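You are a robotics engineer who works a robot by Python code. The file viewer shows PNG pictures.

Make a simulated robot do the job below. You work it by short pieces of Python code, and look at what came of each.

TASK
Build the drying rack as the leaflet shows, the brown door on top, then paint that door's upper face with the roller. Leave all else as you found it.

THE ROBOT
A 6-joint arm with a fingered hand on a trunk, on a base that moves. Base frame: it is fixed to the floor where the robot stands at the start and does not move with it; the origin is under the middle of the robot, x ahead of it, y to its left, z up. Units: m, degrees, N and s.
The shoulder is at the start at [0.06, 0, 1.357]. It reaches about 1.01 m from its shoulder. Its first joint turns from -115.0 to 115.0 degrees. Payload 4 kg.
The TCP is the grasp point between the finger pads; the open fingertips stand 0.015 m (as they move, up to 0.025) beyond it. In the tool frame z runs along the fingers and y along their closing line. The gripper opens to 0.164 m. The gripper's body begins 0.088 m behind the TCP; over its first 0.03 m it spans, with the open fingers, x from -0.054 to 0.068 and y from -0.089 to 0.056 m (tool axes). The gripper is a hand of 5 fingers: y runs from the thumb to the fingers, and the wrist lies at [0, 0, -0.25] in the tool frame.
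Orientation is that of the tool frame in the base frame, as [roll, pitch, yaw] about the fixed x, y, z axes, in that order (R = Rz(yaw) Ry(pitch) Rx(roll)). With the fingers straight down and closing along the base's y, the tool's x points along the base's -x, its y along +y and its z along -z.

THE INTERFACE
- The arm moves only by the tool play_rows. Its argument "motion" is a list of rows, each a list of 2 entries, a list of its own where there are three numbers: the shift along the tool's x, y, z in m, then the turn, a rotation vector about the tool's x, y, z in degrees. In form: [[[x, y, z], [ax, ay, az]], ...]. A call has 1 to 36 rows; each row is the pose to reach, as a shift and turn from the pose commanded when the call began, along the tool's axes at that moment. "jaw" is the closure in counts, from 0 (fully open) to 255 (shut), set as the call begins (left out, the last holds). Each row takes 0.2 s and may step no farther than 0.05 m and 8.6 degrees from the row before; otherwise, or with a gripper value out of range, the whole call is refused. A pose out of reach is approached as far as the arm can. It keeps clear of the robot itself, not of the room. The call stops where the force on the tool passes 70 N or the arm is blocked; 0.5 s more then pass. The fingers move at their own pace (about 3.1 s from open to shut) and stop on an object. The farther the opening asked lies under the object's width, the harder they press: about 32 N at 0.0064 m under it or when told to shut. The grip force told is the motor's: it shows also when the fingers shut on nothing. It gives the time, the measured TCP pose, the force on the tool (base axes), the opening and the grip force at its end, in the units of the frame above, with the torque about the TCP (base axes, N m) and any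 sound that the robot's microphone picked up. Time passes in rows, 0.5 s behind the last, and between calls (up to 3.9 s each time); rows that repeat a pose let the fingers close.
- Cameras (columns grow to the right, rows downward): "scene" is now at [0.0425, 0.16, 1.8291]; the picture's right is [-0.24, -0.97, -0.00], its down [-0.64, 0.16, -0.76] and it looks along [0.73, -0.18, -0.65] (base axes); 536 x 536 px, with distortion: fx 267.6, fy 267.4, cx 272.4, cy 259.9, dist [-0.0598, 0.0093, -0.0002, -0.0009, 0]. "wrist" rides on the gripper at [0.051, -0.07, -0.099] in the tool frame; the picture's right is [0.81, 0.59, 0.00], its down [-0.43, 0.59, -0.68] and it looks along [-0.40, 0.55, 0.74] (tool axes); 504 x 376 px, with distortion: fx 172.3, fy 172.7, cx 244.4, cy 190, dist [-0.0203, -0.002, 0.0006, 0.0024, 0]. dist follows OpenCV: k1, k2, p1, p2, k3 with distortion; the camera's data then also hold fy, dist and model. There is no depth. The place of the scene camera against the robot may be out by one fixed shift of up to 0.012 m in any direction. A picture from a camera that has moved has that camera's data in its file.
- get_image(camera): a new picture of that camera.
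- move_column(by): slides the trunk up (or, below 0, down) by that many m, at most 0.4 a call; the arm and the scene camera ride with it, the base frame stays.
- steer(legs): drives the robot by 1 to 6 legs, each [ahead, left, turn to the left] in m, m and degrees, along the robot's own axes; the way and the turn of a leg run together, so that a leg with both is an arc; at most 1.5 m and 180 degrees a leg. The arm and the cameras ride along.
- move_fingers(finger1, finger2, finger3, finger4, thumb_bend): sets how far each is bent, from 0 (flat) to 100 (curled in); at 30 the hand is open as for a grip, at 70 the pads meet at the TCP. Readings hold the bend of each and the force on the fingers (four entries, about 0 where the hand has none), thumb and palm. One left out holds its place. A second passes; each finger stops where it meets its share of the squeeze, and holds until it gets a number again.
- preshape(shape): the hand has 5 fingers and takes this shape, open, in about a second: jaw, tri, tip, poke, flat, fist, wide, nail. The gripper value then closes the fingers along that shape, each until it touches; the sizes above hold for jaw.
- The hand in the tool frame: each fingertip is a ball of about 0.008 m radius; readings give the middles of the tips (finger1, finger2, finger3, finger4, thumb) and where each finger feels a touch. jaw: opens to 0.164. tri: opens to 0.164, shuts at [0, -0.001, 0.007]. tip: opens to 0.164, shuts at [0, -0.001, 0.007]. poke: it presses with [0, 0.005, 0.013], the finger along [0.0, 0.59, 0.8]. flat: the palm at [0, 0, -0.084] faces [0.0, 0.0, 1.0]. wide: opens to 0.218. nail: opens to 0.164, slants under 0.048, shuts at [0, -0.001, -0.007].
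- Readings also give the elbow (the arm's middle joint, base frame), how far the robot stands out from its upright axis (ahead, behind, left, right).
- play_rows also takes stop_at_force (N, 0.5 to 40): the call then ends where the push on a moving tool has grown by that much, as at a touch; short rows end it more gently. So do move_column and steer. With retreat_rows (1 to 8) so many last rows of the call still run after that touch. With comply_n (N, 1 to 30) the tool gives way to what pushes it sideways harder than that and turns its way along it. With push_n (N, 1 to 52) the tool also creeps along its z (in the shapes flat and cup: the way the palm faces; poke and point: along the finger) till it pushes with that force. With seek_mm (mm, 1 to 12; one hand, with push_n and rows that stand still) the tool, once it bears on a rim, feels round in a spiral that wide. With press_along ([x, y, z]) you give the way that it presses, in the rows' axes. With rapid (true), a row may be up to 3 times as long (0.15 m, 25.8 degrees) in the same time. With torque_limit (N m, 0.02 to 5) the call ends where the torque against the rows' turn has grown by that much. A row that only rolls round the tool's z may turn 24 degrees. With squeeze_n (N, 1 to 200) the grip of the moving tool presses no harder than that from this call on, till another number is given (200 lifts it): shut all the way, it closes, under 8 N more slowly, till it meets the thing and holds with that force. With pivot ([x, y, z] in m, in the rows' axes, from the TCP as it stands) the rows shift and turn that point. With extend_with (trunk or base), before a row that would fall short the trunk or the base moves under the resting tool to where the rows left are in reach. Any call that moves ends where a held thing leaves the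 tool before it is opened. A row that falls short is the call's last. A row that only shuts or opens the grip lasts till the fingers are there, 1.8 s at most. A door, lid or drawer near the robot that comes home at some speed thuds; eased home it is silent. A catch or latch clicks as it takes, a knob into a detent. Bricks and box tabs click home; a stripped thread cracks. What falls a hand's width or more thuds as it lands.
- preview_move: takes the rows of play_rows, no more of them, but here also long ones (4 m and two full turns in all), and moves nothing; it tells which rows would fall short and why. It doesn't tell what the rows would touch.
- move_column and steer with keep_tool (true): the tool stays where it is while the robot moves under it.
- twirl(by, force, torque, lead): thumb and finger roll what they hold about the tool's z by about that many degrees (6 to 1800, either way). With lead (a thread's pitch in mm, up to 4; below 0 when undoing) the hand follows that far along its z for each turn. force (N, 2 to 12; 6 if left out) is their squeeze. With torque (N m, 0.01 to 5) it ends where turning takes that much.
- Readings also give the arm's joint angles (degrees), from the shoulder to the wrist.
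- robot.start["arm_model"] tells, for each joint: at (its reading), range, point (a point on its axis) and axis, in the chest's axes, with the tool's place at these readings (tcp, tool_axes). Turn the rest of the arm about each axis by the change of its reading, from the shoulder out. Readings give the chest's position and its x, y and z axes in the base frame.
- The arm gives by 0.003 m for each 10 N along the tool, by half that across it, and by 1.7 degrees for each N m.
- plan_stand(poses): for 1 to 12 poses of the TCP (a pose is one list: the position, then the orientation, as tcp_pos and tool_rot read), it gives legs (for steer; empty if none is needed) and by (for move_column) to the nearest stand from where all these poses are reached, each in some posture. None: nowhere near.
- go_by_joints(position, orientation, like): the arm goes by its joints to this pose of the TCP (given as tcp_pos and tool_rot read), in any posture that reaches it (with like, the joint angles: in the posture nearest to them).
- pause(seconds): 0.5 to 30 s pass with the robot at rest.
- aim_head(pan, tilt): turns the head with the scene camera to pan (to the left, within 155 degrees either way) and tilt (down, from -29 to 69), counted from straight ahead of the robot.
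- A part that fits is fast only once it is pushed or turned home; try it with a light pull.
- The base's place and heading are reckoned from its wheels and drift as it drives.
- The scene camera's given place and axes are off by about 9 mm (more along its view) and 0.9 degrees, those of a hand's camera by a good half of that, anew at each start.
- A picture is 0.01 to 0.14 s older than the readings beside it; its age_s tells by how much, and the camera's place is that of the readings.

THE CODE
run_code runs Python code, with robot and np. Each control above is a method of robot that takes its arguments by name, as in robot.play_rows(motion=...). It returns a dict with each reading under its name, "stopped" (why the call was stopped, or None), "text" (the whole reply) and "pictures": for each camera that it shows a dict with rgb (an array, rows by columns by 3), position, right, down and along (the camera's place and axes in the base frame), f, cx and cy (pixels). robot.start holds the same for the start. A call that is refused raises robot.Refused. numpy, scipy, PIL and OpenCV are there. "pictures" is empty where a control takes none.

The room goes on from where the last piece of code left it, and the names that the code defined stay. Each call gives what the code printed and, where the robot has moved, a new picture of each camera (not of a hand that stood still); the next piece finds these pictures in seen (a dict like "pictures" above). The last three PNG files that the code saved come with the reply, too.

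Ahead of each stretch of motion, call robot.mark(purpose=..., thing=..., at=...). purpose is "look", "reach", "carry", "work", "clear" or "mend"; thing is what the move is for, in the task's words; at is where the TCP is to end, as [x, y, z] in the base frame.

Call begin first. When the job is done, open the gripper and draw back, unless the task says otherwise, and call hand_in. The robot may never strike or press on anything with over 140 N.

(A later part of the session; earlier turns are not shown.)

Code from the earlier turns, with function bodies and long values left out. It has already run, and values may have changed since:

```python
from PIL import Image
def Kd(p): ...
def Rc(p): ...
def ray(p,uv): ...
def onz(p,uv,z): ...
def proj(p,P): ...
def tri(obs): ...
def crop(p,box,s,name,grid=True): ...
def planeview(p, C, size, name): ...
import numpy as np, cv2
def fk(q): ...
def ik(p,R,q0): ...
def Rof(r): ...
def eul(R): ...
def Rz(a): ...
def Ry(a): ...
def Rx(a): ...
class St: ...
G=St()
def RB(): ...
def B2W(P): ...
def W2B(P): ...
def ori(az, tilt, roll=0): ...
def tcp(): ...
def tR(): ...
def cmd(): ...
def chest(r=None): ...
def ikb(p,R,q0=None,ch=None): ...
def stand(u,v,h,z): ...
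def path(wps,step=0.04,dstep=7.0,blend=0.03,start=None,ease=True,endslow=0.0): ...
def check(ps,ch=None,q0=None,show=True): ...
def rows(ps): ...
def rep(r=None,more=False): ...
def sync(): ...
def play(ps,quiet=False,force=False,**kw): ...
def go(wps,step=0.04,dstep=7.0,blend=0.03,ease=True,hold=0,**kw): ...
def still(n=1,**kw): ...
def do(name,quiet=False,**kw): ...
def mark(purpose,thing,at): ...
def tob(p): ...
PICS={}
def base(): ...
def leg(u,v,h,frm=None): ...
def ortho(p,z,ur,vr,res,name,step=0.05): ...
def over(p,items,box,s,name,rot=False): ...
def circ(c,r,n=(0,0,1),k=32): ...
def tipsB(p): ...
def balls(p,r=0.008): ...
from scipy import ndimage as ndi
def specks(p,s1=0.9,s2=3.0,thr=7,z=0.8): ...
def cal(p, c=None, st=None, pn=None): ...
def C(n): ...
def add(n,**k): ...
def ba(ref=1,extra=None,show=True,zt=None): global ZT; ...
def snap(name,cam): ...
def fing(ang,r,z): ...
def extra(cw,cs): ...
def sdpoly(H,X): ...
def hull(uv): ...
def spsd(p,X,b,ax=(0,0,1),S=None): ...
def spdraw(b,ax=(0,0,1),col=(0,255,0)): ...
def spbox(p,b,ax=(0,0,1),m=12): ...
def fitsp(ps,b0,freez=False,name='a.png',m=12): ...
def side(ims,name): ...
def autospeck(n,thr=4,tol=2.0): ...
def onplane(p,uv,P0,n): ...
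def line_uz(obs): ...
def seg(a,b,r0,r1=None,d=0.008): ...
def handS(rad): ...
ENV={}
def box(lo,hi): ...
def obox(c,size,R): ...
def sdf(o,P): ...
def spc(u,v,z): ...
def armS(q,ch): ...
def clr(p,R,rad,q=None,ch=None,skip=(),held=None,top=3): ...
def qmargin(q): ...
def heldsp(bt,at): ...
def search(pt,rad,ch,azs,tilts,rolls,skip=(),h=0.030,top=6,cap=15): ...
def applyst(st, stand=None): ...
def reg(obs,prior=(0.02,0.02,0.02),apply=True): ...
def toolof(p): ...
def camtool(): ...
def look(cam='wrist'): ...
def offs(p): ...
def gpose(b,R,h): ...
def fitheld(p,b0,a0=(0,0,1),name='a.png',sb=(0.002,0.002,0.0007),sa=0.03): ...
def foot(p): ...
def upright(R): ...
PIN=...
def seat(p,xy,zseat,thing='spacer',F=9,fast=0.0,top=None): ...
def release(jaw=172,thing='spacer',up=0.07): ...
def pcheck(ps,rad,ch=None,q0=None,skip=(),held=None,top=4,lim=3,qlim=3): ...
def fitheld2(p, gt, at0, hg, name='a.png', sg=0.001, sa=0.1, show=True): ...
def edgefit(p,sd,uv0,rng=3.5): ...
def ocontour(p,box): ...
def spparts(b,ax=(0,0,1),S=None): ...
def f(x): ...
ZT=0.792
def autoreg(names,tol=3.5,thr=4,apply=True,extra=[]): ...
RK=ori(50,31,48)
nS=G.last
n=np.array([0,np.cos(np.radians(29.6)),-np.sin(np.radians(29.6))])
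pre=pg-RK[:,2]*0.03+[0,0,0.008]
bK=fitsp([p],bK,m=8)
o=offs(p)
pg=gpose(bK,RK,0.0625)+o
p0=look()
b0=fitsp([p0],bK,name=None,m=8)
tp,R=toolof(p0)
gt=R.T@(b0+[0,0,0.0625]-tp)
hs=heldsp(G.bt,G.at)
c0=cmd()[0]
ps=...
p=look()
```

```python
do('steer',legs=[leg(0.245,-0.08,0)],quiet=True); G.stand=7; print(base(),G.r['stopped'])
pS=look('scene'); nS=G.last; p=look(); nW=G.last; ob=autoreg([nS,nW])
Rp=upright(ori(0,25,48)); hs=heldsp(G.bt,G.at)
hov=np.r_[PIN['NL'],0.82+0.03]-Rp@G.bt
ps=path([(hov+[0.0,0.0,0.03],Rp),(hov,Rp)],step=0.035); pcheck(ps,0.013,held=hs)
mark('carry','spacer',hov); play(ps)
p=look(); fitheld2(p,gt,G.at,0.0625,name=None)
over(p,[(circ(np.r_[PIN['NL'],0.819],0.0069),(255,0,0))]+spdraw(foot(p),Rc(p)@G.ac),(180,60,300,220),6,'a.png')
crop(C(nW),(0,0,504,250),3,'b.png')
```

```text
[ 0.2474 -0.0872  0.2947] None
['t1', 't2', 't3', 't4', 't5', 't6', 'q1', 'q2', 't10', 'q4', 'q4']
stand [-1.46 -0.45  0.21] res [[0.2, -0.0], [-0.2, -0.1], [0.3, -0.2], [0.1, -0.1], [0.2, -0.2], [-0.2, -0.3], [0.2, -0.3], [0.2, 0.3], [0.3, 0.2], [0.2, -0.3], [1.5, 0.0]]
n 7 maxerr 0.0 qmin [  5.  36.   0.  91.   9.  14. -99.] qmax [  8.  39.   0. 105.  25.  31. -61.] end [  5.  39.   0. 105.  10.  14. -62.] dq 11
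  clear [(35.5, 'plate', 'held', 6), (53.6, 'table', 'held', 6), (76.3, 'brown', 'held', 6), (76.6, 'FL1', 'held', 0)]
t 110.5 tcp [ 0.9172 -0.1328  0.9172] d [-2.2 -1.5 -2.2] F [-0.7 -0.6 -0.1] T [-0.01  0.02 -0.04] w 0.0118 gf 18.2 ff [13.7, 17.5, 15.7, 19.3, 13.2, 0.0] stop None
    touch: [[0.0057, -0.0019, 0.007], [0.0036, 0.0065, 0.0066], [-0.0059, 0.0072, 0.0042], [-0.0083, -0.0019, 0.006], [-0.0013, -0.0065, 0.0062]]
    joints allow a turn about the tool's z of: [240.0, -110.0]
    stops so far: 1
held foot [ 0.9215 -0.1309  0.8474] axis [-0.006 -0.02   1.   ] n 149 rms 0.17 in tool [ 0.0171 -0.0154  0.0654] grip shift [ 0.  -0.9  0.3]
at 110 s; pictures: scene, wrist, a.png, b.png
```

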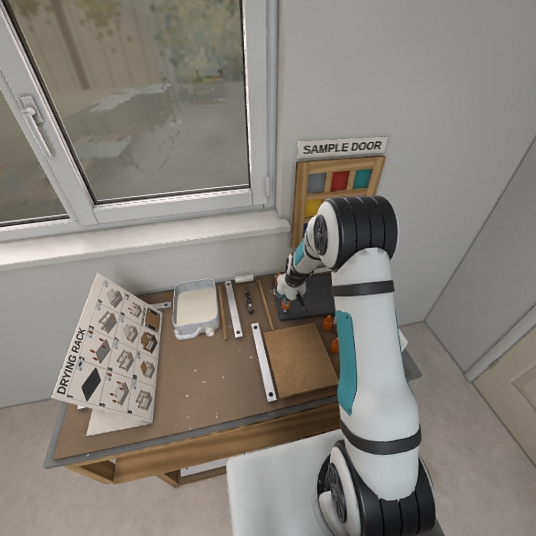

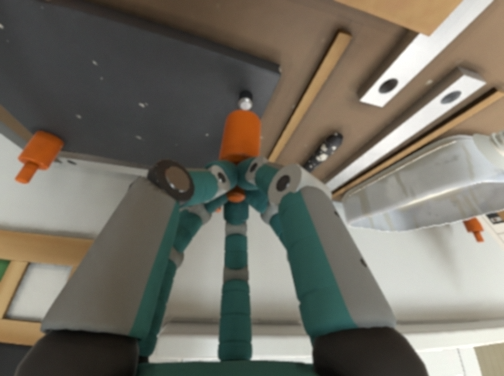

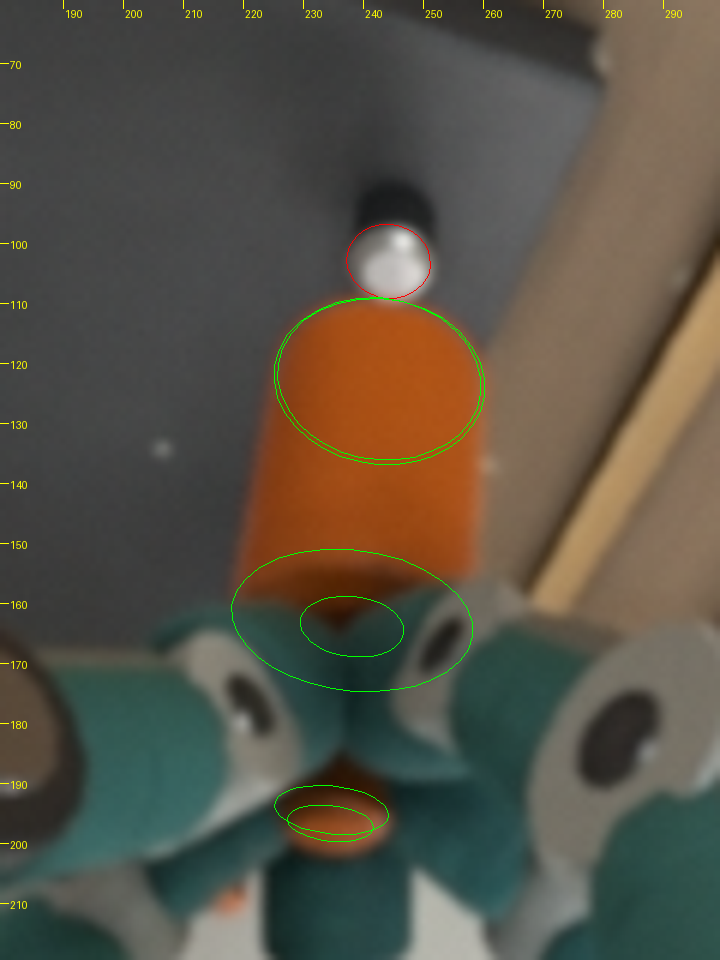

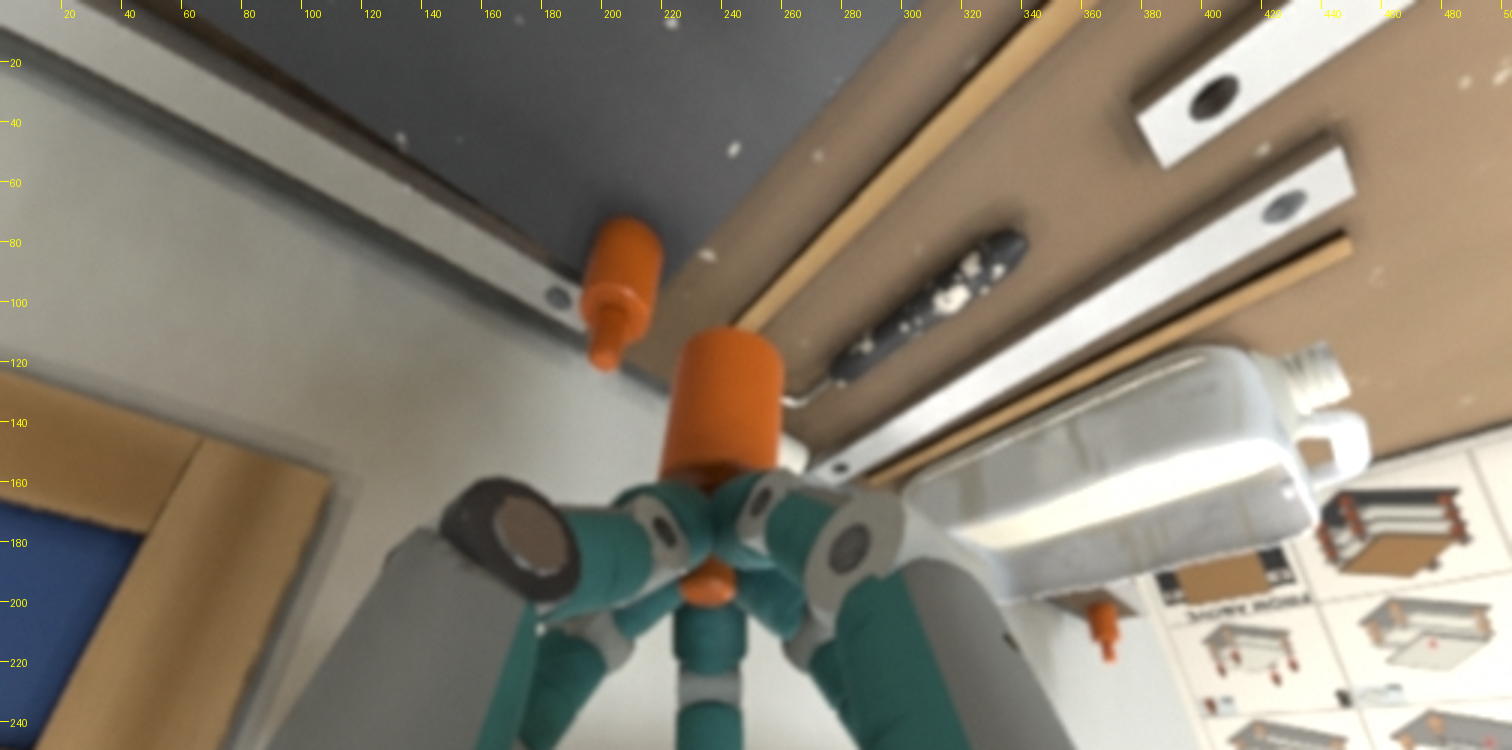

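```python
G.barpic1=nW; G.barpic2=G.last
x=onz(p,[(245,103)],0.8195)[0]; print(x); PIN['NL']=x[:2]
p=seat(p,x[:2],0.8095,F=8); G.barpic3=G.last
fitheld2(p,gt,G.at,0.0625,name=None)
crop(p,(290,0,504,240),6,'a.png'); crop(C(G.barpic2),(290,0,504,240),6,'b.png')
```

```text
[ 0.921  -0.1305  0.8195]
shift [-0.5  0.4  0. ] drop -0.0379
t 113.5 tcp [ 0.919  -0.1319  0.8777] d [ 0.1 -1.1  5.2] F [-1.2  0.8  1.6] T [0.03 0.02 0.01] w 0.0117 gf 18.4 ff [13.9, 18.7, 16.0, 19.3, 13.8, 0.0] stop stopped in row 12: the force on the tool changed by as much as was asked; the commanded pose now lies on the row's line, as far along as the tool got
    touch: [[0.0063, -0.0017, 0.0068], [0.0034, 0.0059, 0.0059], [-0.0062, 0.0064, 0.005], [-0.0075, -0.001, 0.0057], [0.0005, -0.0064, 0.0063]]
    joints allow a turn about the tool's z of: [240.0, -100.0]
    stops so far: 1
    stopped in row 12: the force on the tool changed by as much as was asked; the commanded pose now lies on the row's line, as far along as the tool got
foot [ 0.9223 -0.1327  0.809 ] above seat -0.5 mm
held foot [ 0.923  -0.1322  0.8089] axis [-0.016 -0.028  0.999] n 149 rms 0.14 in tool [ 0.017  -0.0148  0.0657] grip shift [ 0.  -0.8  0.2]
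at 114 s; pictures: scene, wrist, a.png, b.png
```

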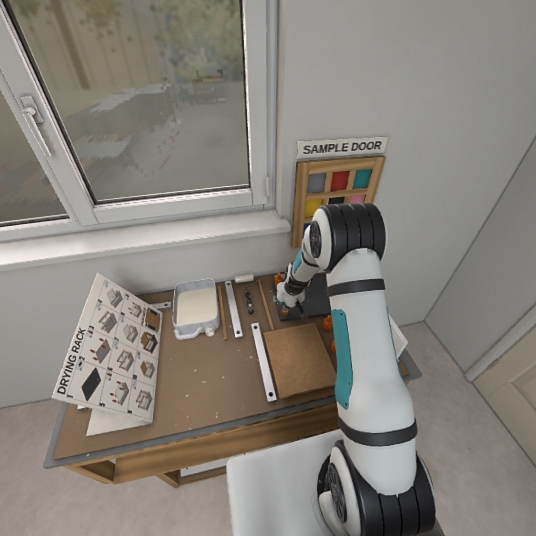

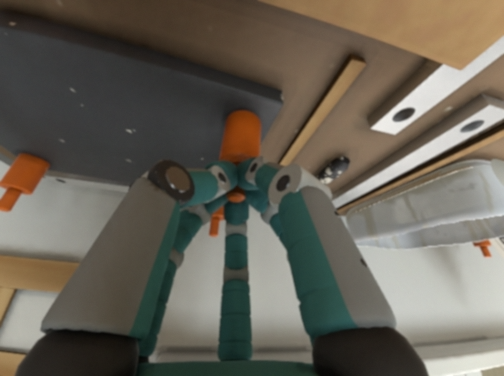

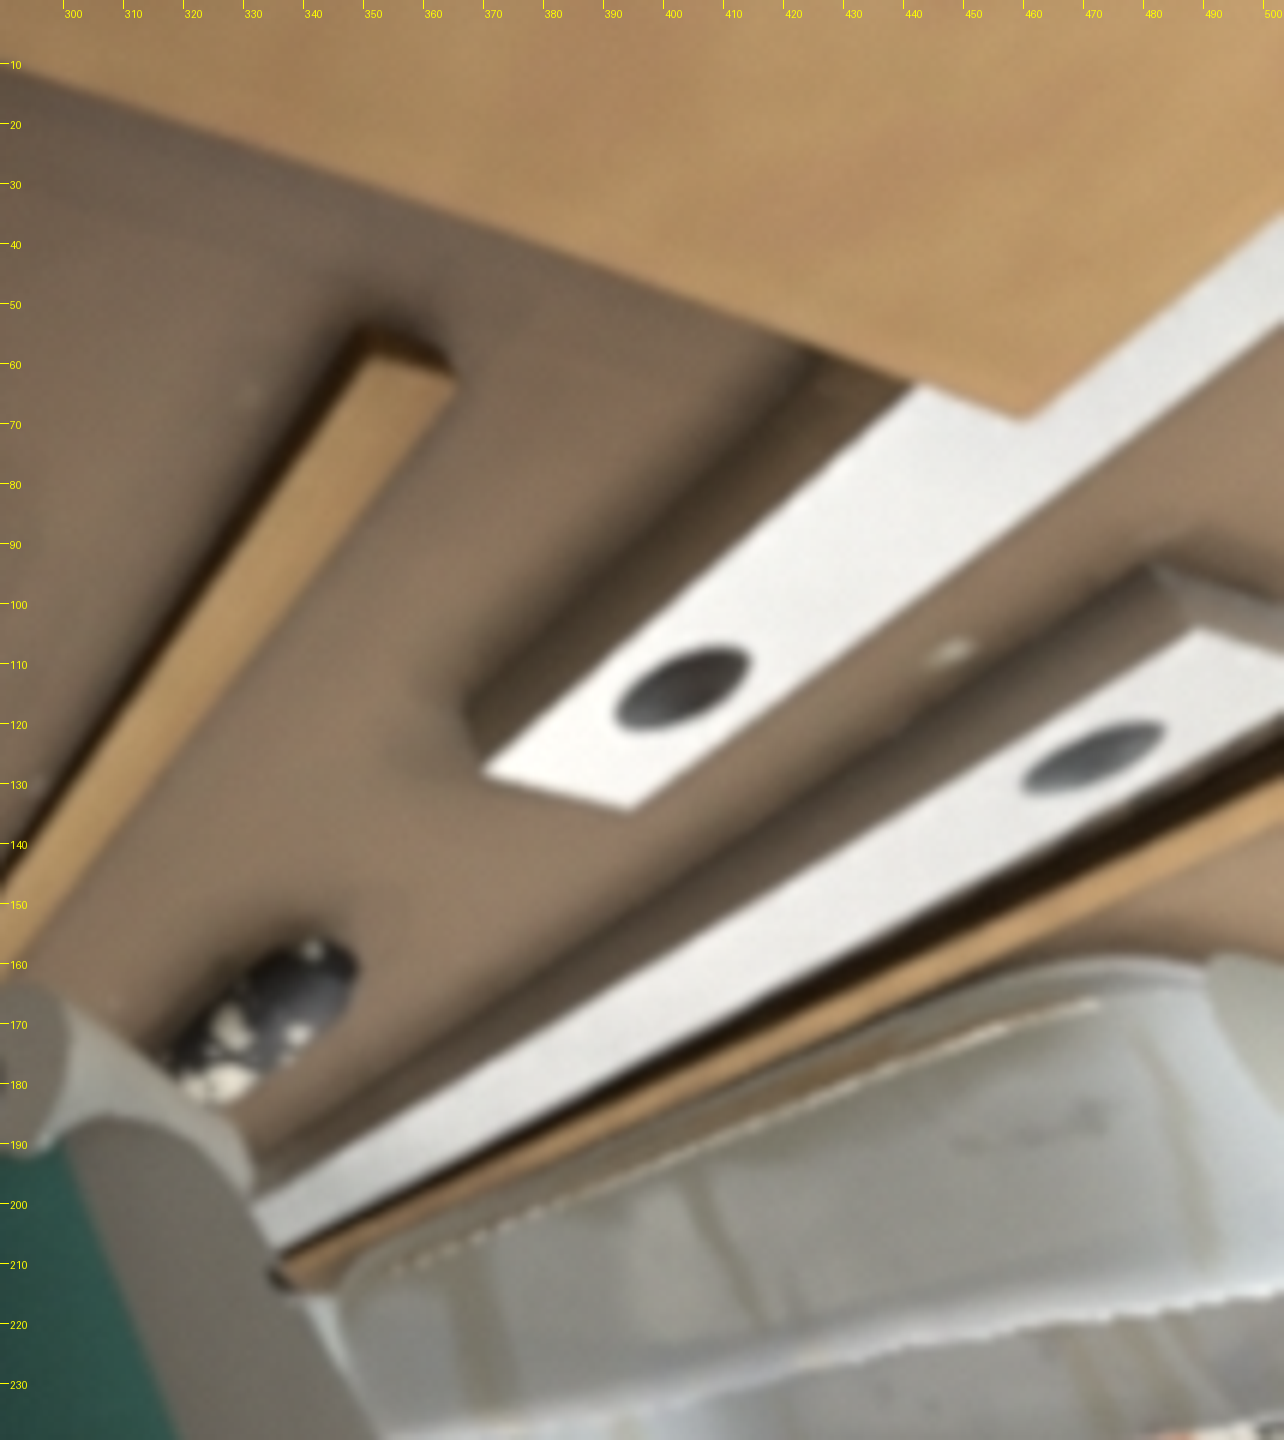

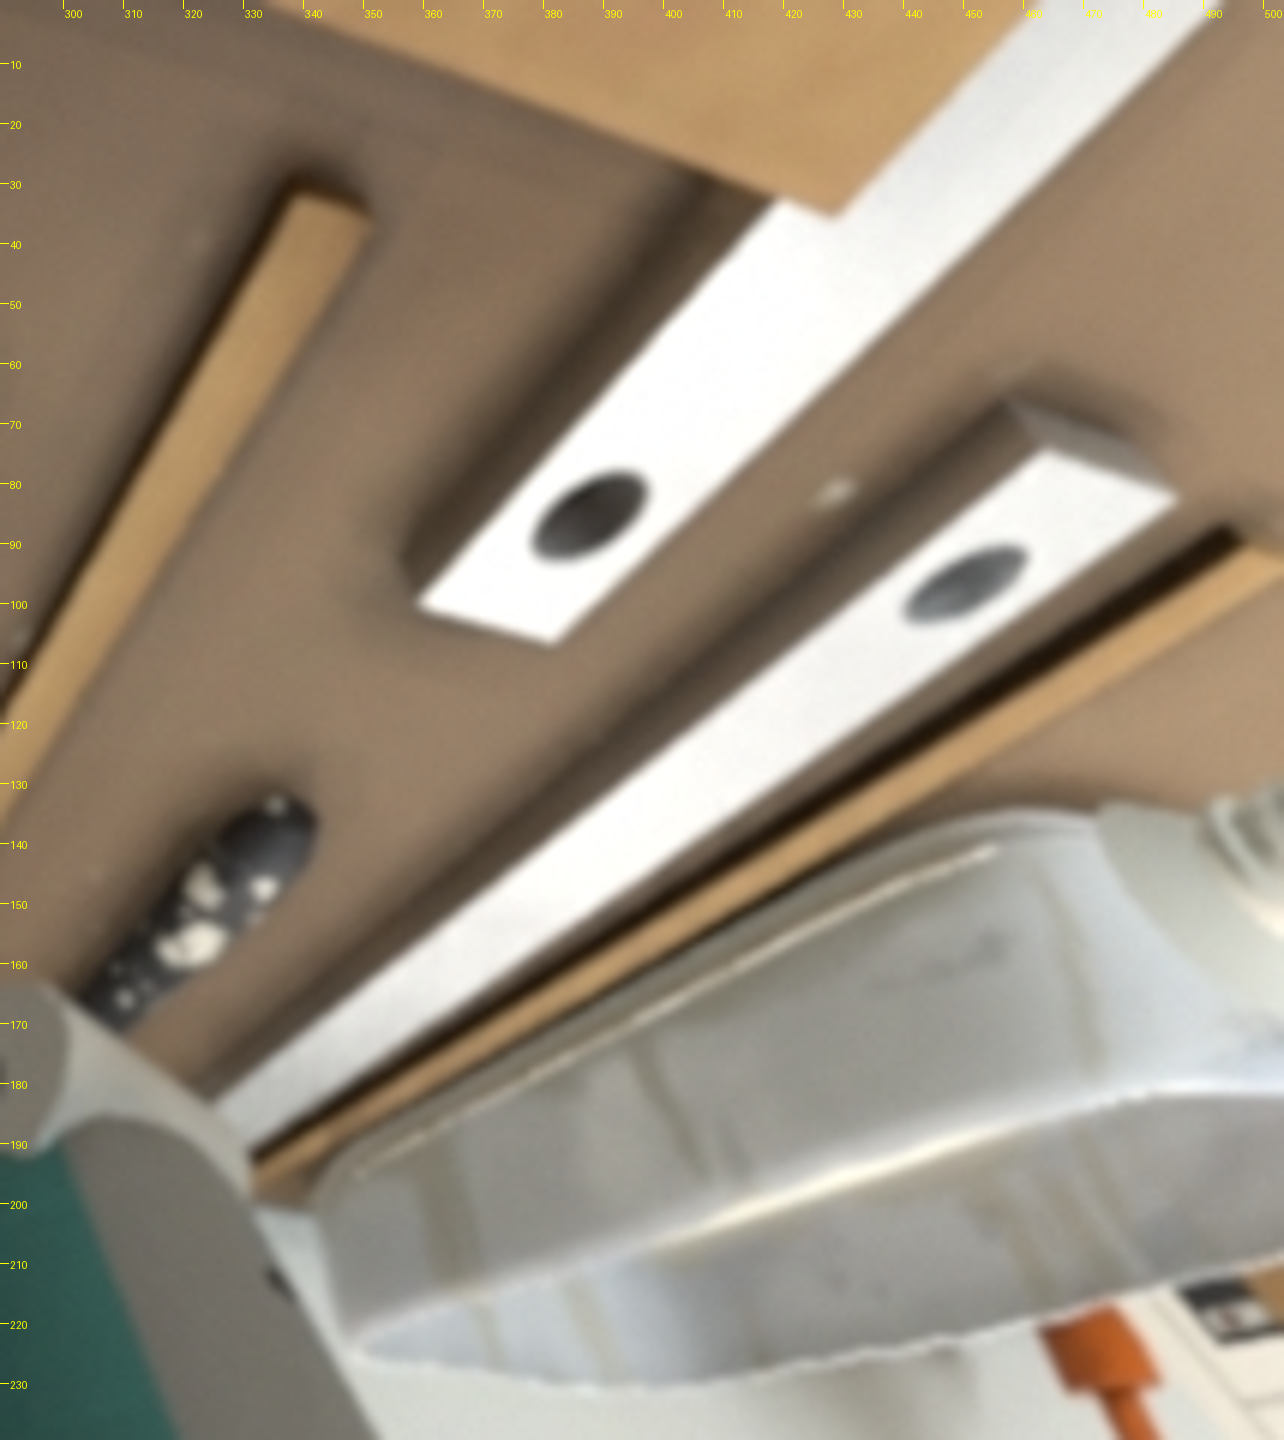

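```python
P1,P2,P3=C(G.barpic1),C(G.barpic2),C(G.barpic3)
def T(nm,*o):
    X,e=tri([(p_,uv) for p_,uv in zip((P1,P2,P3),o) if uv]); print(nm,X.round(4),np.abs(e).max()); return X
a=T('b1 c1',(378.3,38.7),(359,100),(370,128)); b=T('b1 c2',(388,55.3),(381.5,106.7),(394.3,134.3)); print(np.linalg.norm(a-b)); T('h1f',(404.3,32),(387.6,85.4),(403.2,114))
a=T('b2 c1',(446,48),(464.2,74.3),(489,104)); b=T('b2 c2',(451.3,63.7),(485.7,82.3),None); print(np.linalg.norm(a-b)); T('h2n',(427.7,68.3),(450.3,96.7),(471.6,125.7)); T('b2 bottom',(443,42),(457,66),(481,93.7))
T('door',None,(428.7,36),(460.5,69.7)); T('strip',None,(338,31.5),(351,58.5)); T('strip',None,(351.5,36),(365.5,62.7)); T('lstrip',(448,79),(497,89),None)
T('blob',(317,99.7),(321,157),(325,180.5))
print(onz(P1,[(279.7,155.5)],0.805), onz(P3,[(391.7,119),(414.7,109),(403,107.8),(403,120.5)],0.805))
ortho(C('W29'),0.805,(0.9,1.2),(-0.15,0.2),0.0004,'a.png',step=0.02)
ortho(P1,0.805,(0.82,1.2),(-0.35,0.2),0.0005,'b.png',step=0.02)
```

```text
b1 c1 [ 0.8998 -0.0165  0.803 ] 1.2
b1 c2 [0.8988 0.0097 0.805 ] 1.2
0.02633242914636383
h1f [ 0.8792 -0.0038  0.8039] 1.2
b2 c1 [0.8522 0.0493 0.8043] 2.0
b2 c2 [0.8511 0.0773 0.8037] 1.3
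0.028090863149261954
h2n [0.8712 0.0634 0.8047] 1.3
b2 bottom [0.8518 0.0485 0.7929] 1.2
door [ 0.8358 -0.0244  0.8234] 0.4
strip [ 0.8568 -0.0722  0.7981] 0.5
strip [ 0.8581 -0.0579  0.7936] 0.7
lstrip [0.8552 0.1146 0.7915] 0.5
blob [ 0.9875 -0.0027  0.8102] 0.7
[[1.131  0.0726 0.805 ]] [[ 0.8857 -0.0085  0.805 ]
 [ 0.8726 -0.0005  0.805 ]
 [ 0.8743 -0.0104  0.805 ]
 [ 0.8842  0.0021  0.805 ]]
at 114 s; pictures: a.png, b.png
```

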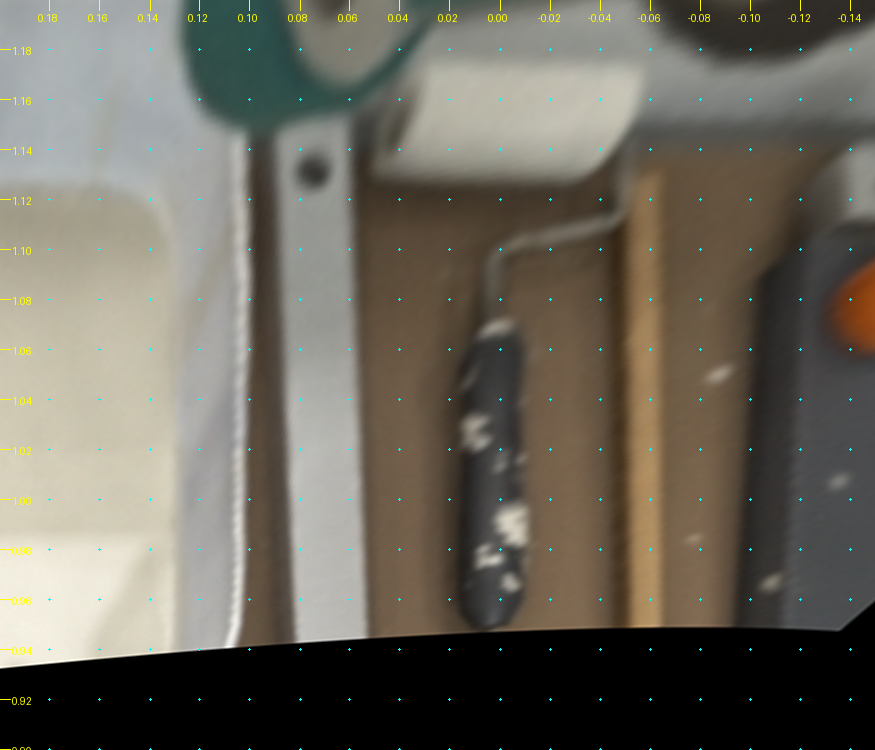

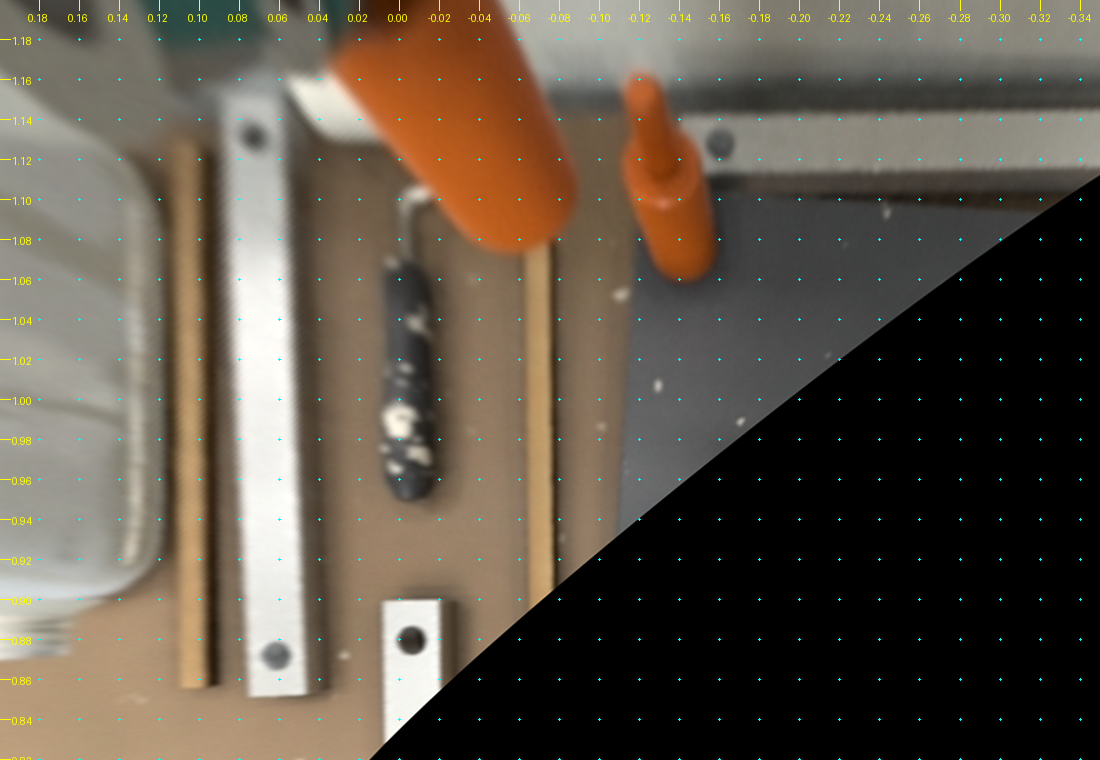

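```python
ENV['NL1']=spc(0.9215,-0.1312,0.8095); PIN['NL']=np.array([0.9215,-0.1312])
BT=0.012
def bar(c,yaw,z=None): return obox((c[0],c[1],(ZT if z is None else z)+BT/2),(0.30,0.030,BT),Rz(yaw))
ENV.update(b1=bar((0.749,-0.005),0.5),b2=bar((1.001,0.068),2.0),b3=bar((1.128,-0.289),90),stripL=box((0.856,0.101,ZT),(1.135,0.115,ZT+0.005)),stripR=box((0.857,-0.072,ZT),(1.135,-0.058,ZT+0.005)),
  roller=box((0.947,-0.014,ZT),(1.07,0.011,0.814)),sleeve=box((1.122,-0.052,ZT),(1.155,0.042,0.823)),brown=box((0.597,-0.227,ZT),(0.836,-0.026,0.825)),tray=box((0.89,0.123,ZT),(1.15,0.298,0.855)))
Rb=ori(92,4,0); c0,R0=cmd(); pre=np.array([1.001,0.068,0.90])
ps=path([(c0+[-0.004,0,0.04],R0),((0.95,-0.04,0.94),ori(50,10,20)),(pre,Rb)],blend=0.02); pcheck(ps,0.025,lim=0)
release(203); mark('reach','rail',(1.001,0.068,0.81)); play(ps,quiet=True)
do('preshape',shape='tri')
p=look(); pS=look('scene'); crop(pS,(180,230,320,350),8,'a.png')
```

```text
n 11 maxerr 0.0 qmin [-11.  40.   0.  53.   5.  12. -83.] qmax [  5.  66.   0. 104.  13.  60. -64.] end [-11.  66.   0.  53.   5.  60. -83.] dq 8
  clear [(11.3, 'NL1', 'tip2', 0), (42.1, 'tray', 'tip2', 10), (55.1, 'plate', 'tip0', 0), (60.2, 'sill', 'palm', 10)]
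open 0.0331 0.1
t 118.5 tcp [0.9994 0.0673 0.8997] d [-1.6 -0.7 -0.3] F [-0.4 -0.3  0.2] T [0.01 0.03 0.01] w 0.1563 gf 0.1 ff [0.0, 0.0, 0.1, 0.0, 0.0, 0.0] stop None
    bend: [11.0, 31.0, 31.0, 8.0, 32.0]
    fingertips: [[0.1067, -0.0353, -0.006], [0.0512, 0.0722, 0.007], [-0.0512, 0.0716, 0.0078], [-0.1084, -0.0355, -0.0077], [-0.0004, -0.0891, 0.007]]
    joint angles: [-11.0, 65.0, 0.0, 55.4, 4.5, 58.7, -83.1]
    robot x, y, heading: [0.2521, -0.0541, 7.7]
    chest position: [0.2536, -0.0517, 1.2072]
    stops so far: 1
at 119 s; pictures: scene, wrist, a.png
```

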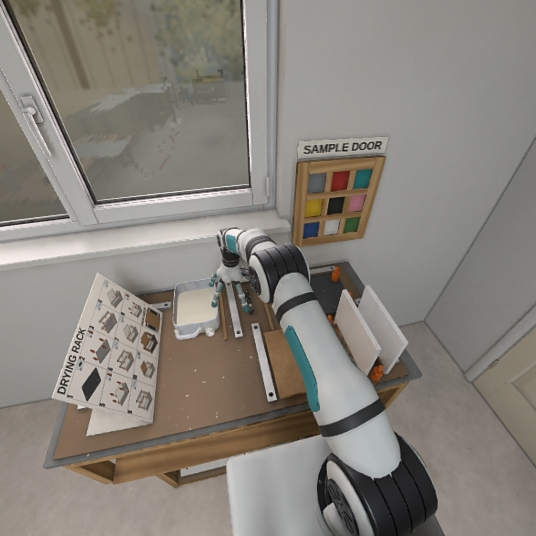

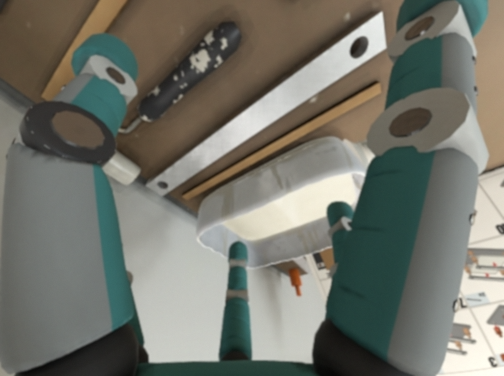

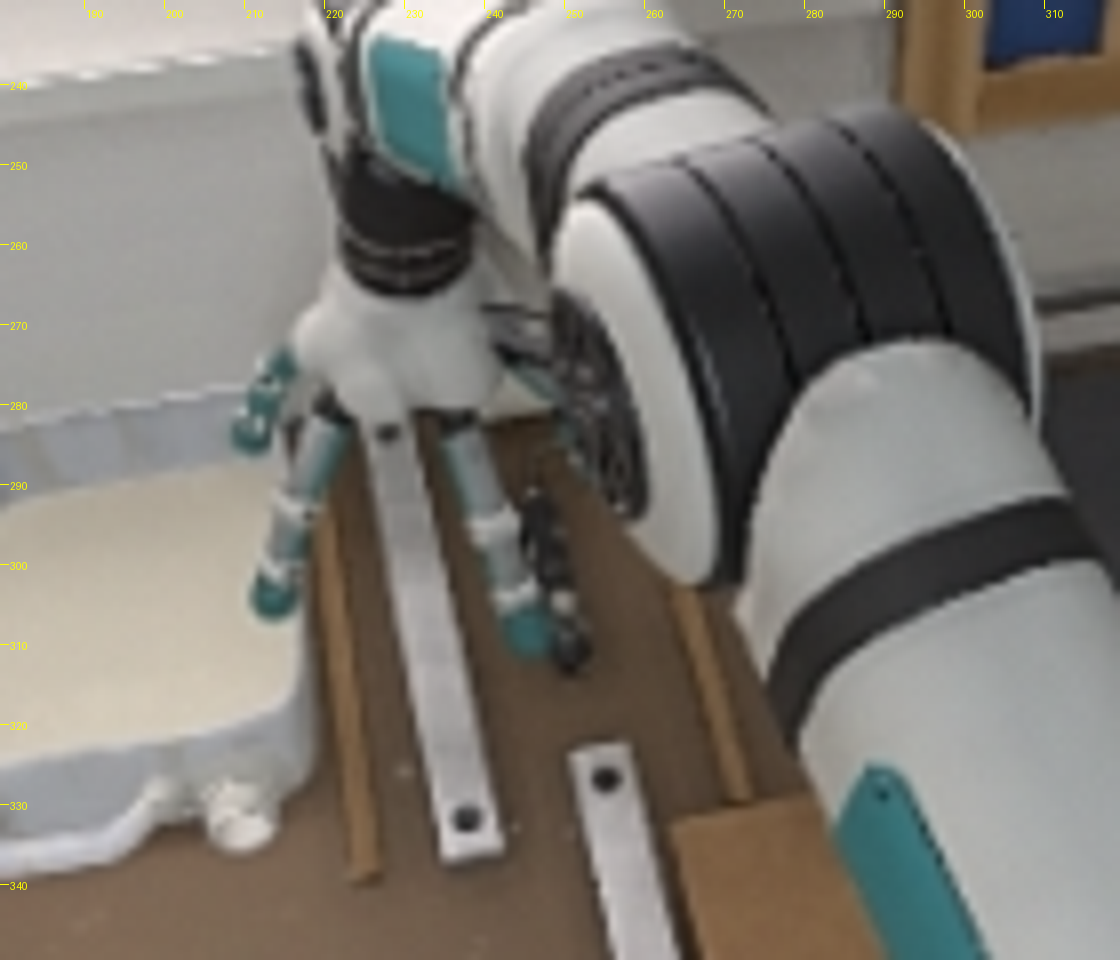

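```python
lib=r'''
def hole(p,X,rad=0.0078,dark=True):
    # centre of a rail hole near 3-D point X, on the plane z=X[2]
    res=0.0003; t=np.arange(-0.014,0.01401,res); U,V=np.meshgrid(t,t,indexing='ij')
    X=np.array(X,float)
    for it in range(3):
        uv=proj(p,np.c_[X[0]+U.ravel(),X[1]+V.ravel(),np.full(U.size,X[2])]).astype(np.float32)
        g=cv2.remap(p['rgb'].astype(np.float32).mean(2),uv[:,0].reshape(U.shape),uv[:,1].reshape(U.shape),cv2.INTER_CUBIC)
        rr=np.hypot(U,V); hi=np.percentile(g[(rr>0.0095)&(rr<0.013)],70); lo=np.percentile(g[rr<0.006],40)
        m=(g<(hi+lo)/2+0.1*(hi-lo))&(rr<0.0125); lab,n=ndi.label(m)
        if n==0: return X,0
        k=np.bincount(lab[(rr<0.007)&m]).argmax() if (m&(rr<0.007)).any() else 1; m=lab==k
        X=X+[U[m].mean(),V[m].mean(),0]
    return X,2*np.sqrt(m.sum()/np.pi)*res
'''
exec(lib); open('lib6.py','a').write(lib)
h1,d1=hole(p,(0.8712,0.0634,0.804)); h2,d2=hole(p,(1.131,0.0726,0.804)); print(h1,d1,h2,d2,np.linalg.norm(h1-h2)); o=offs(p); print(o)
cb=(h1+h2)/2; yaw=np.degrees(np.arctan2(h2[1]-h1[1],h2[0]-h1[0])); print(cb,yaw)
Rb=ori(90+yaw,0,0); top=np.array([cb[0]-0.01,cb[1],0.804+0.015+0.004])+o
TRI=lambda r:(0.117,r,r,0.117,r)
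c0,R0=cmd()
ps=path([(c0+[-0.005,0,-0.022],Rb)],step=0.0028,ease=False)+path([(top,Rb)],start=(c0+[-0.005,0,-0.022],Rb),step=0.012); print(len(ps))
pcheck(ps[-5:],TRI(0.012),skip=('b2',))
mark('reach','rail',top); play(ps,jaw=243); rep(more=True)
```

```text
[0.8724 0.0646 0.804 ] 0.015089513835276108 [1.1346 0.0757 0.804 ] 0.015150144973874267 0.2625008565322176
[0.0005 0.0019 0.0008]
[1.0035 0.0701 0.804 ] 2.419191652759379
16
n 5 maxerr 0.0 qmin [-13.  70.   0.  51.   0.  56. -80.] qmax [-13.  74.   0.  53.   0.  57. -79.] end [-13.  74.   0.  51.   0.  56. -79.] dq 1
  clear [(3.8, 'tray', 'prox2', 4), (9.6, 'sleeve', 'tip3', 4), (17.1, 'stripL', 'tip2', 4), (17.9, 'table', 'tip1', 4)]
t 122.2 tcp [0.9924 0.0721 0.8241] d [-1.7  0.   0.3] F [-0.4  1.3 -0.5] T [ 0.04 -0.01 -0.01] w 0.0105 gf 17.2 ff [0.1, 0.2, 0.0, 0.0, 0.1, 0.0] stop None
    joints allow a turn about the tool's z of: [250.0, -90.0]
    stops so far: 1
t 122.2 tcp [0.9924 0.0721 0.8241] d [-1.7  0.   0.3] F [-0.4  1.3 -0.5] T [ 0.04 -0.01 -0.01] w 0.0105 gf 17.2 ff [0.1, 0.2, 0.0, 0.0, 0.1, 0.0] stop None
    bend: [11.0, 72.0, 71.0, 11.0, 68.0]
    fingertips: [[0.1065, -0.0335, -0.0057], [0.0063, 0.0034, 0.0041], [-0.0059, 0.004, 0.0043], [-0.1063, -0.0354, -0.0049], [0.0001, -0.0062, 0.0018]]
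    joint angles: [-12.9, 72.9, 0.0, 51.9, -0.2, 55.0, -79.2]
    joints allow a turn about the tool's z of: [250.0, -90.0]
    robot x, y, heading: [0.2521, -0.0541, 7.7]
    chest position: [0.2536, -0.0516, 1.2072]
    stops so far: 1
at 122 s; pictures: scene, wrist
```

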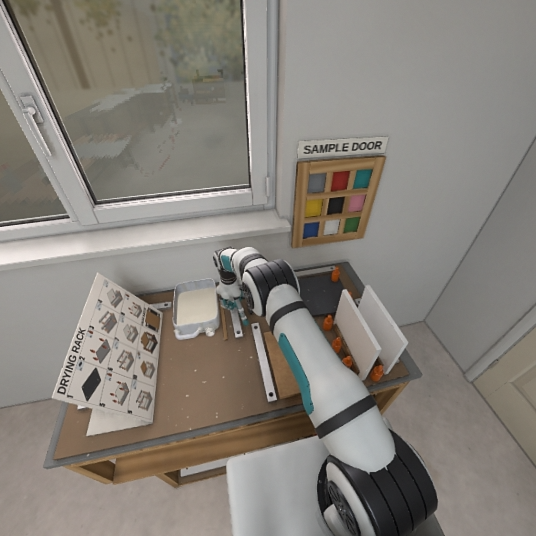

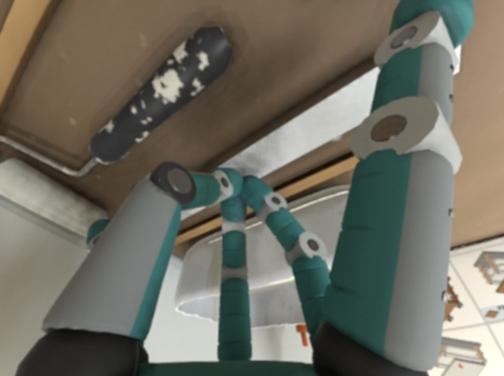

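```python
c0,R0=cmd(); dirn=Rz(yaw)@[-1,0,0]
mark('work','rail',c0+dirn*0.15+[0,0,-0.008])
go([(c0+[0,0,-0.014],None)],step=0.004,ease=False,stop_at_force=3)
c0,R0=cmd()
ps=[(c0,R0)]*2+path([(c0+dirn*0.15,R0)],step=0.0125)
play(ps,push_n=8)
p=look(); pS=look('scene'); over(pS,[(circ(h1+dirn*0.15,0.008),(255,0,0)),(circ(h2+dirn*0.15,0.008),(255,0,0))],(200,280,300,400),8,'a.png')
```

```text
t 123.5 tcp [0.9948 0.072  0.8195] d [ 0.8 -0.1  9.7] F [0.  0.  2.9] T [0.   0.01 0.01] w 0.0067 gf 0.0 ff [0.1, 1.5, 1.4, 0.0, 1.2, 0.1] stop stopped in row 4: the force on the tool changed by as much as was asked; the commanded pose now lies on the row's line, as far along as the tool got
    touch: [-, [0.002, 0.009, 0.0122], [-0.0012, 0.0101, 0.0115], -, [0.0002, -0.0119, 0.0165]]
    joints allow a turn about the tool's z of: [250.0, -90.0]
    stops so far: 1
    stopped in row 4: the force on the tool changed by as much as was asked; the commanded pose now lies on the row's line, as far along as the tool got
t 127.2 tcp [0.8452 0.0673 0.819 ] d [ 0.3  1.6 -0.5] F [1.1 1.3 7.4] T [ 0.09 -0.09 -0.01] w 0.006 gf 0.0 ff [0.0, 0.0, 8.4, 0.1, 0.1, 0.1] stop None
    touch: [-, -, [-0.0075, 0.0068, 0.0159], -, -]
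    joints allow a turn about the tool's z of: [250.0, -90.0]
    stops so far: 1
at 127 s; pictures: scene, wrist, a.png
```

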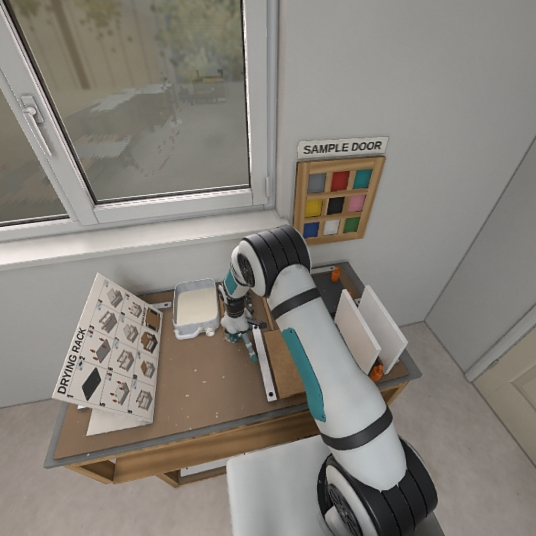

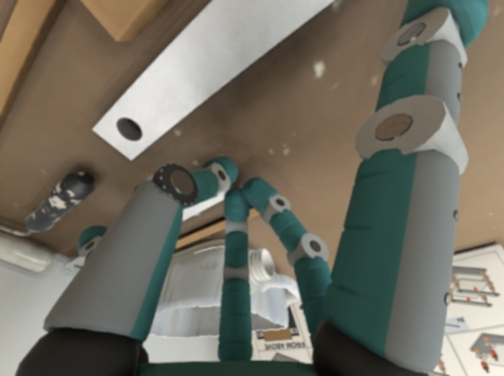

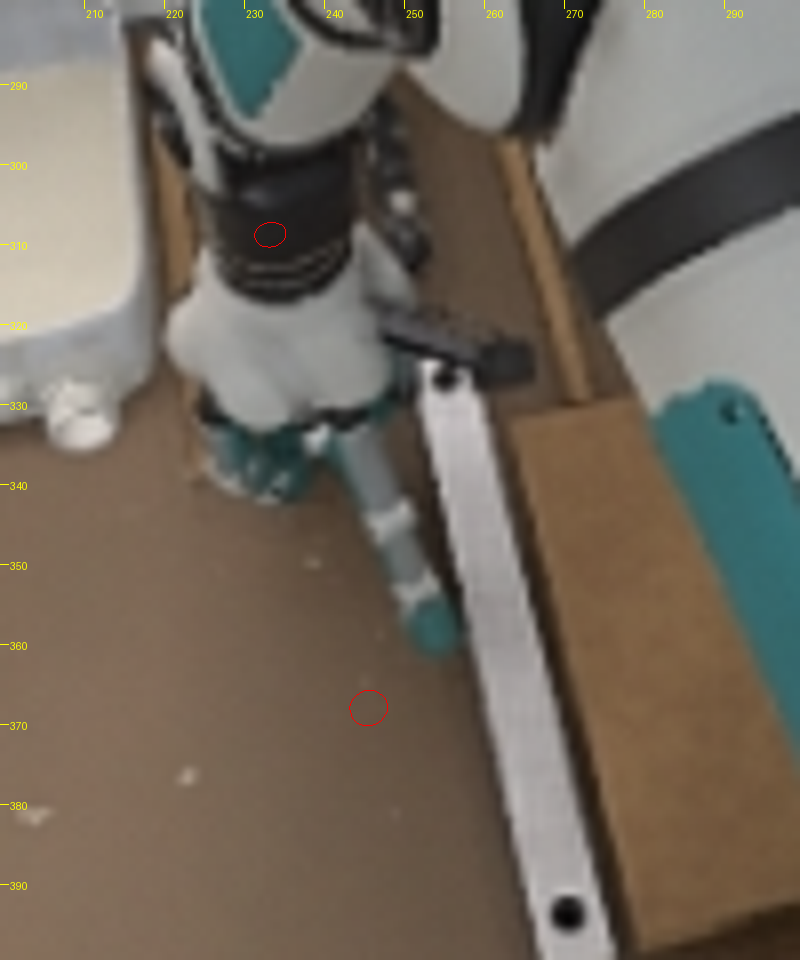

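```python
print(G.n); nn=[k for k in PICS if k[0]=='W' and PICS[k]['stand']==7]; print(nn)
pw=C(nn[-2])
side([ortho(C('S5'),0.852,(0.82,1.0),(0.02,0.22),0.0004,None,step=0.02),ortho(pw,0.852,(0.82,1.0),(0.02,0.22),0.0004,None,step=0.02),ortho(p,0.804,(0.82,1.0),(-0.04,0.16),0.0004,None,step=0.02)],'a.png')
crop(p,(60,140,320,350),5,'b.png')
```

```text
51
['W45', 'W46', 'W47', 'W48', 'W50']
at 127 s; pictures: a.png, b.png
```

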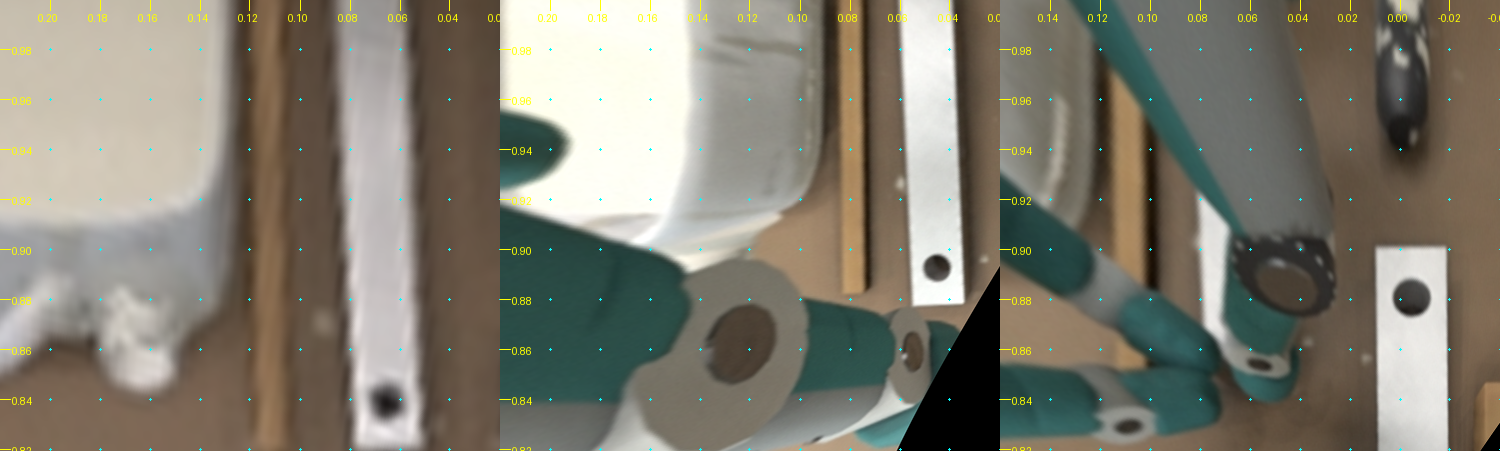

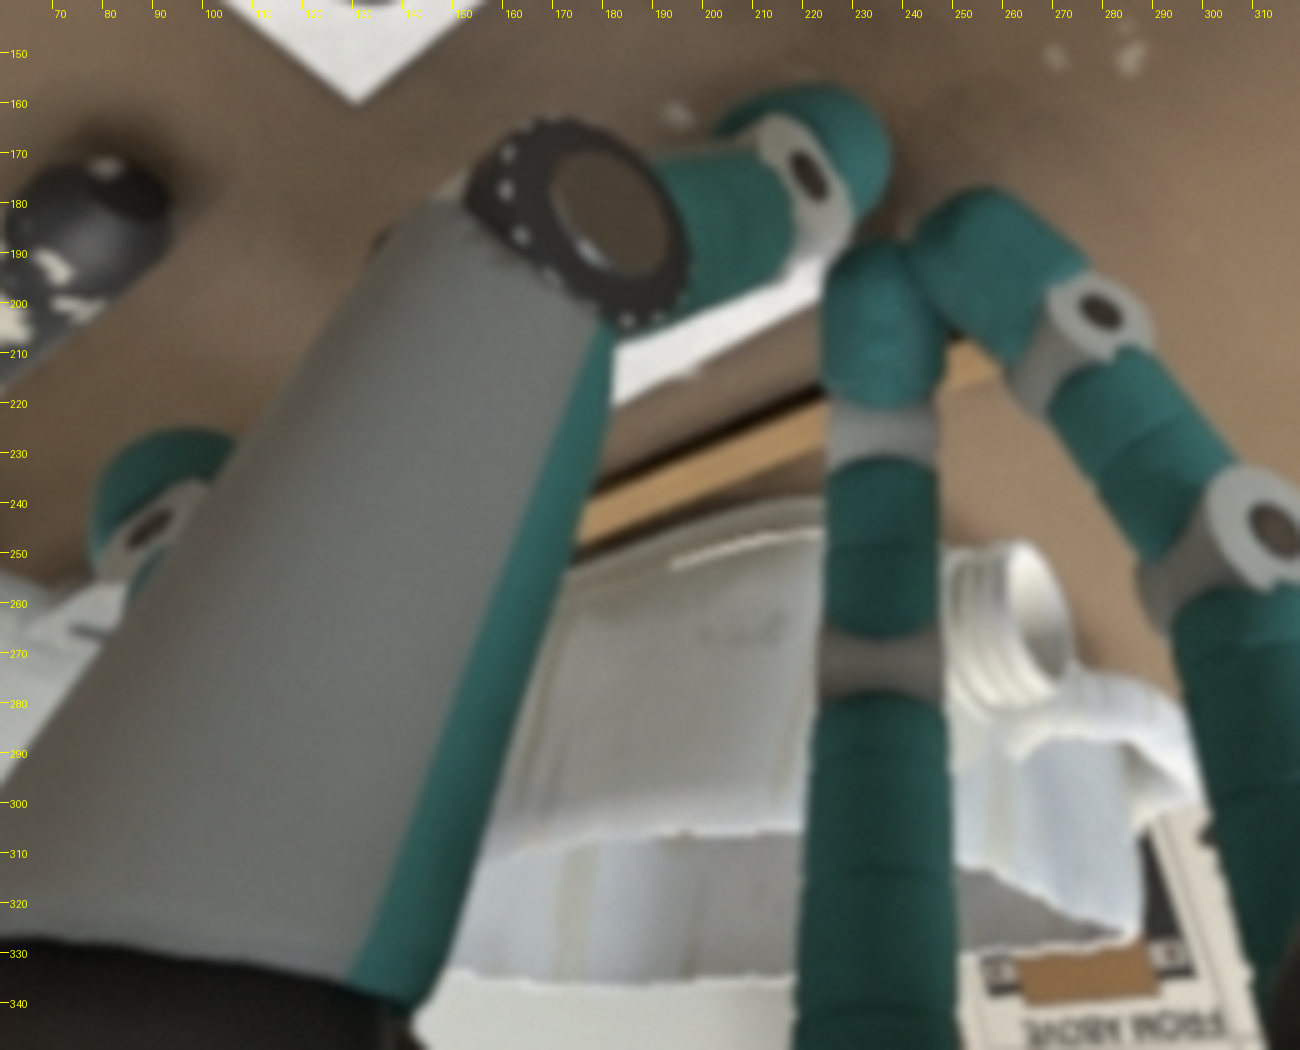

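```python
ENV['tray']=box((0.925,0.122,ZT),(1.15,0.298,0.861)); ENV['tray2']=box((0.865,0.145,ZT),(0.93,0.298,0.861))
o=offs(p); c0,R0=cmd(); ax=Rz(yaw)@[1,0,0]; ny=Rz(yaw)@[0,1,0]
e=h1+ax*0.002+ny*0.0022; tgt=np.array([e[0],e[1],ZT+0.015])+[o[0],o[1],0]
ps=path([(c0+[0.003,0,0.008],Rb),(tgt+[0,0,0.019],Rb)],step=0.008)
pcheck(path([(tgt,Rb)],start=ps[-1],step=0.01),TRI(0.029),skip=('b2','table'),lim=0)
mark('mend','rail',tgt); play(ps,jaw=188)
go([(tgt+[0,0,-0.006],Rb)],step=0.005,ease=False,stop_at_force=2.5); rep(more=True)
p=look()
```

```text
n 4 maxerr 0.0 qmin [-15.  56.   0.  86.   0.  36. -77.] qmax [-15.  58.   0.  87.   0.  37. -77.] end [-15.  58.   0.  86.   0.  36. -77.] dq 1
  clear [(-2.9, 'stripL', 'tip2', 3), (7.3, 'tray', 'prox2', 1), (9.4, 'b1', 'tip4', 3), (15.0, 'tray2', 'prox2', 1)]
Traceback (most recent call last):
  File "code62", line 6, in <module>
    pcheck(path([(tgt,Rb)],start=ps[-1],step=0.01),TRI(0.029),skip=('b2','table'),lim=0)
    ~~~~~~^^^^^^^^^^^^^^^^^^^^^^^^^^^^^^^^^^^^^^^^^^^^^^^^^^^^^^^^^^^^^^^^^^^^^^^^^^^^^^
  File "code44", line 10, in pcheck
    assert o[0][0]>=lim and E.max()<2 and min(qmargin(q) for q in Q)>=qlim,'path not clear'
           ^^^^^^^^^^^^^^^^^^^^^^^^^^^^^^^^^^^^^^^^^^^^^^^^^^^^^^^^^^^^^^^
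AssertionError: path not clear
at 127 s; pictures: none, as the robot has not moved
```

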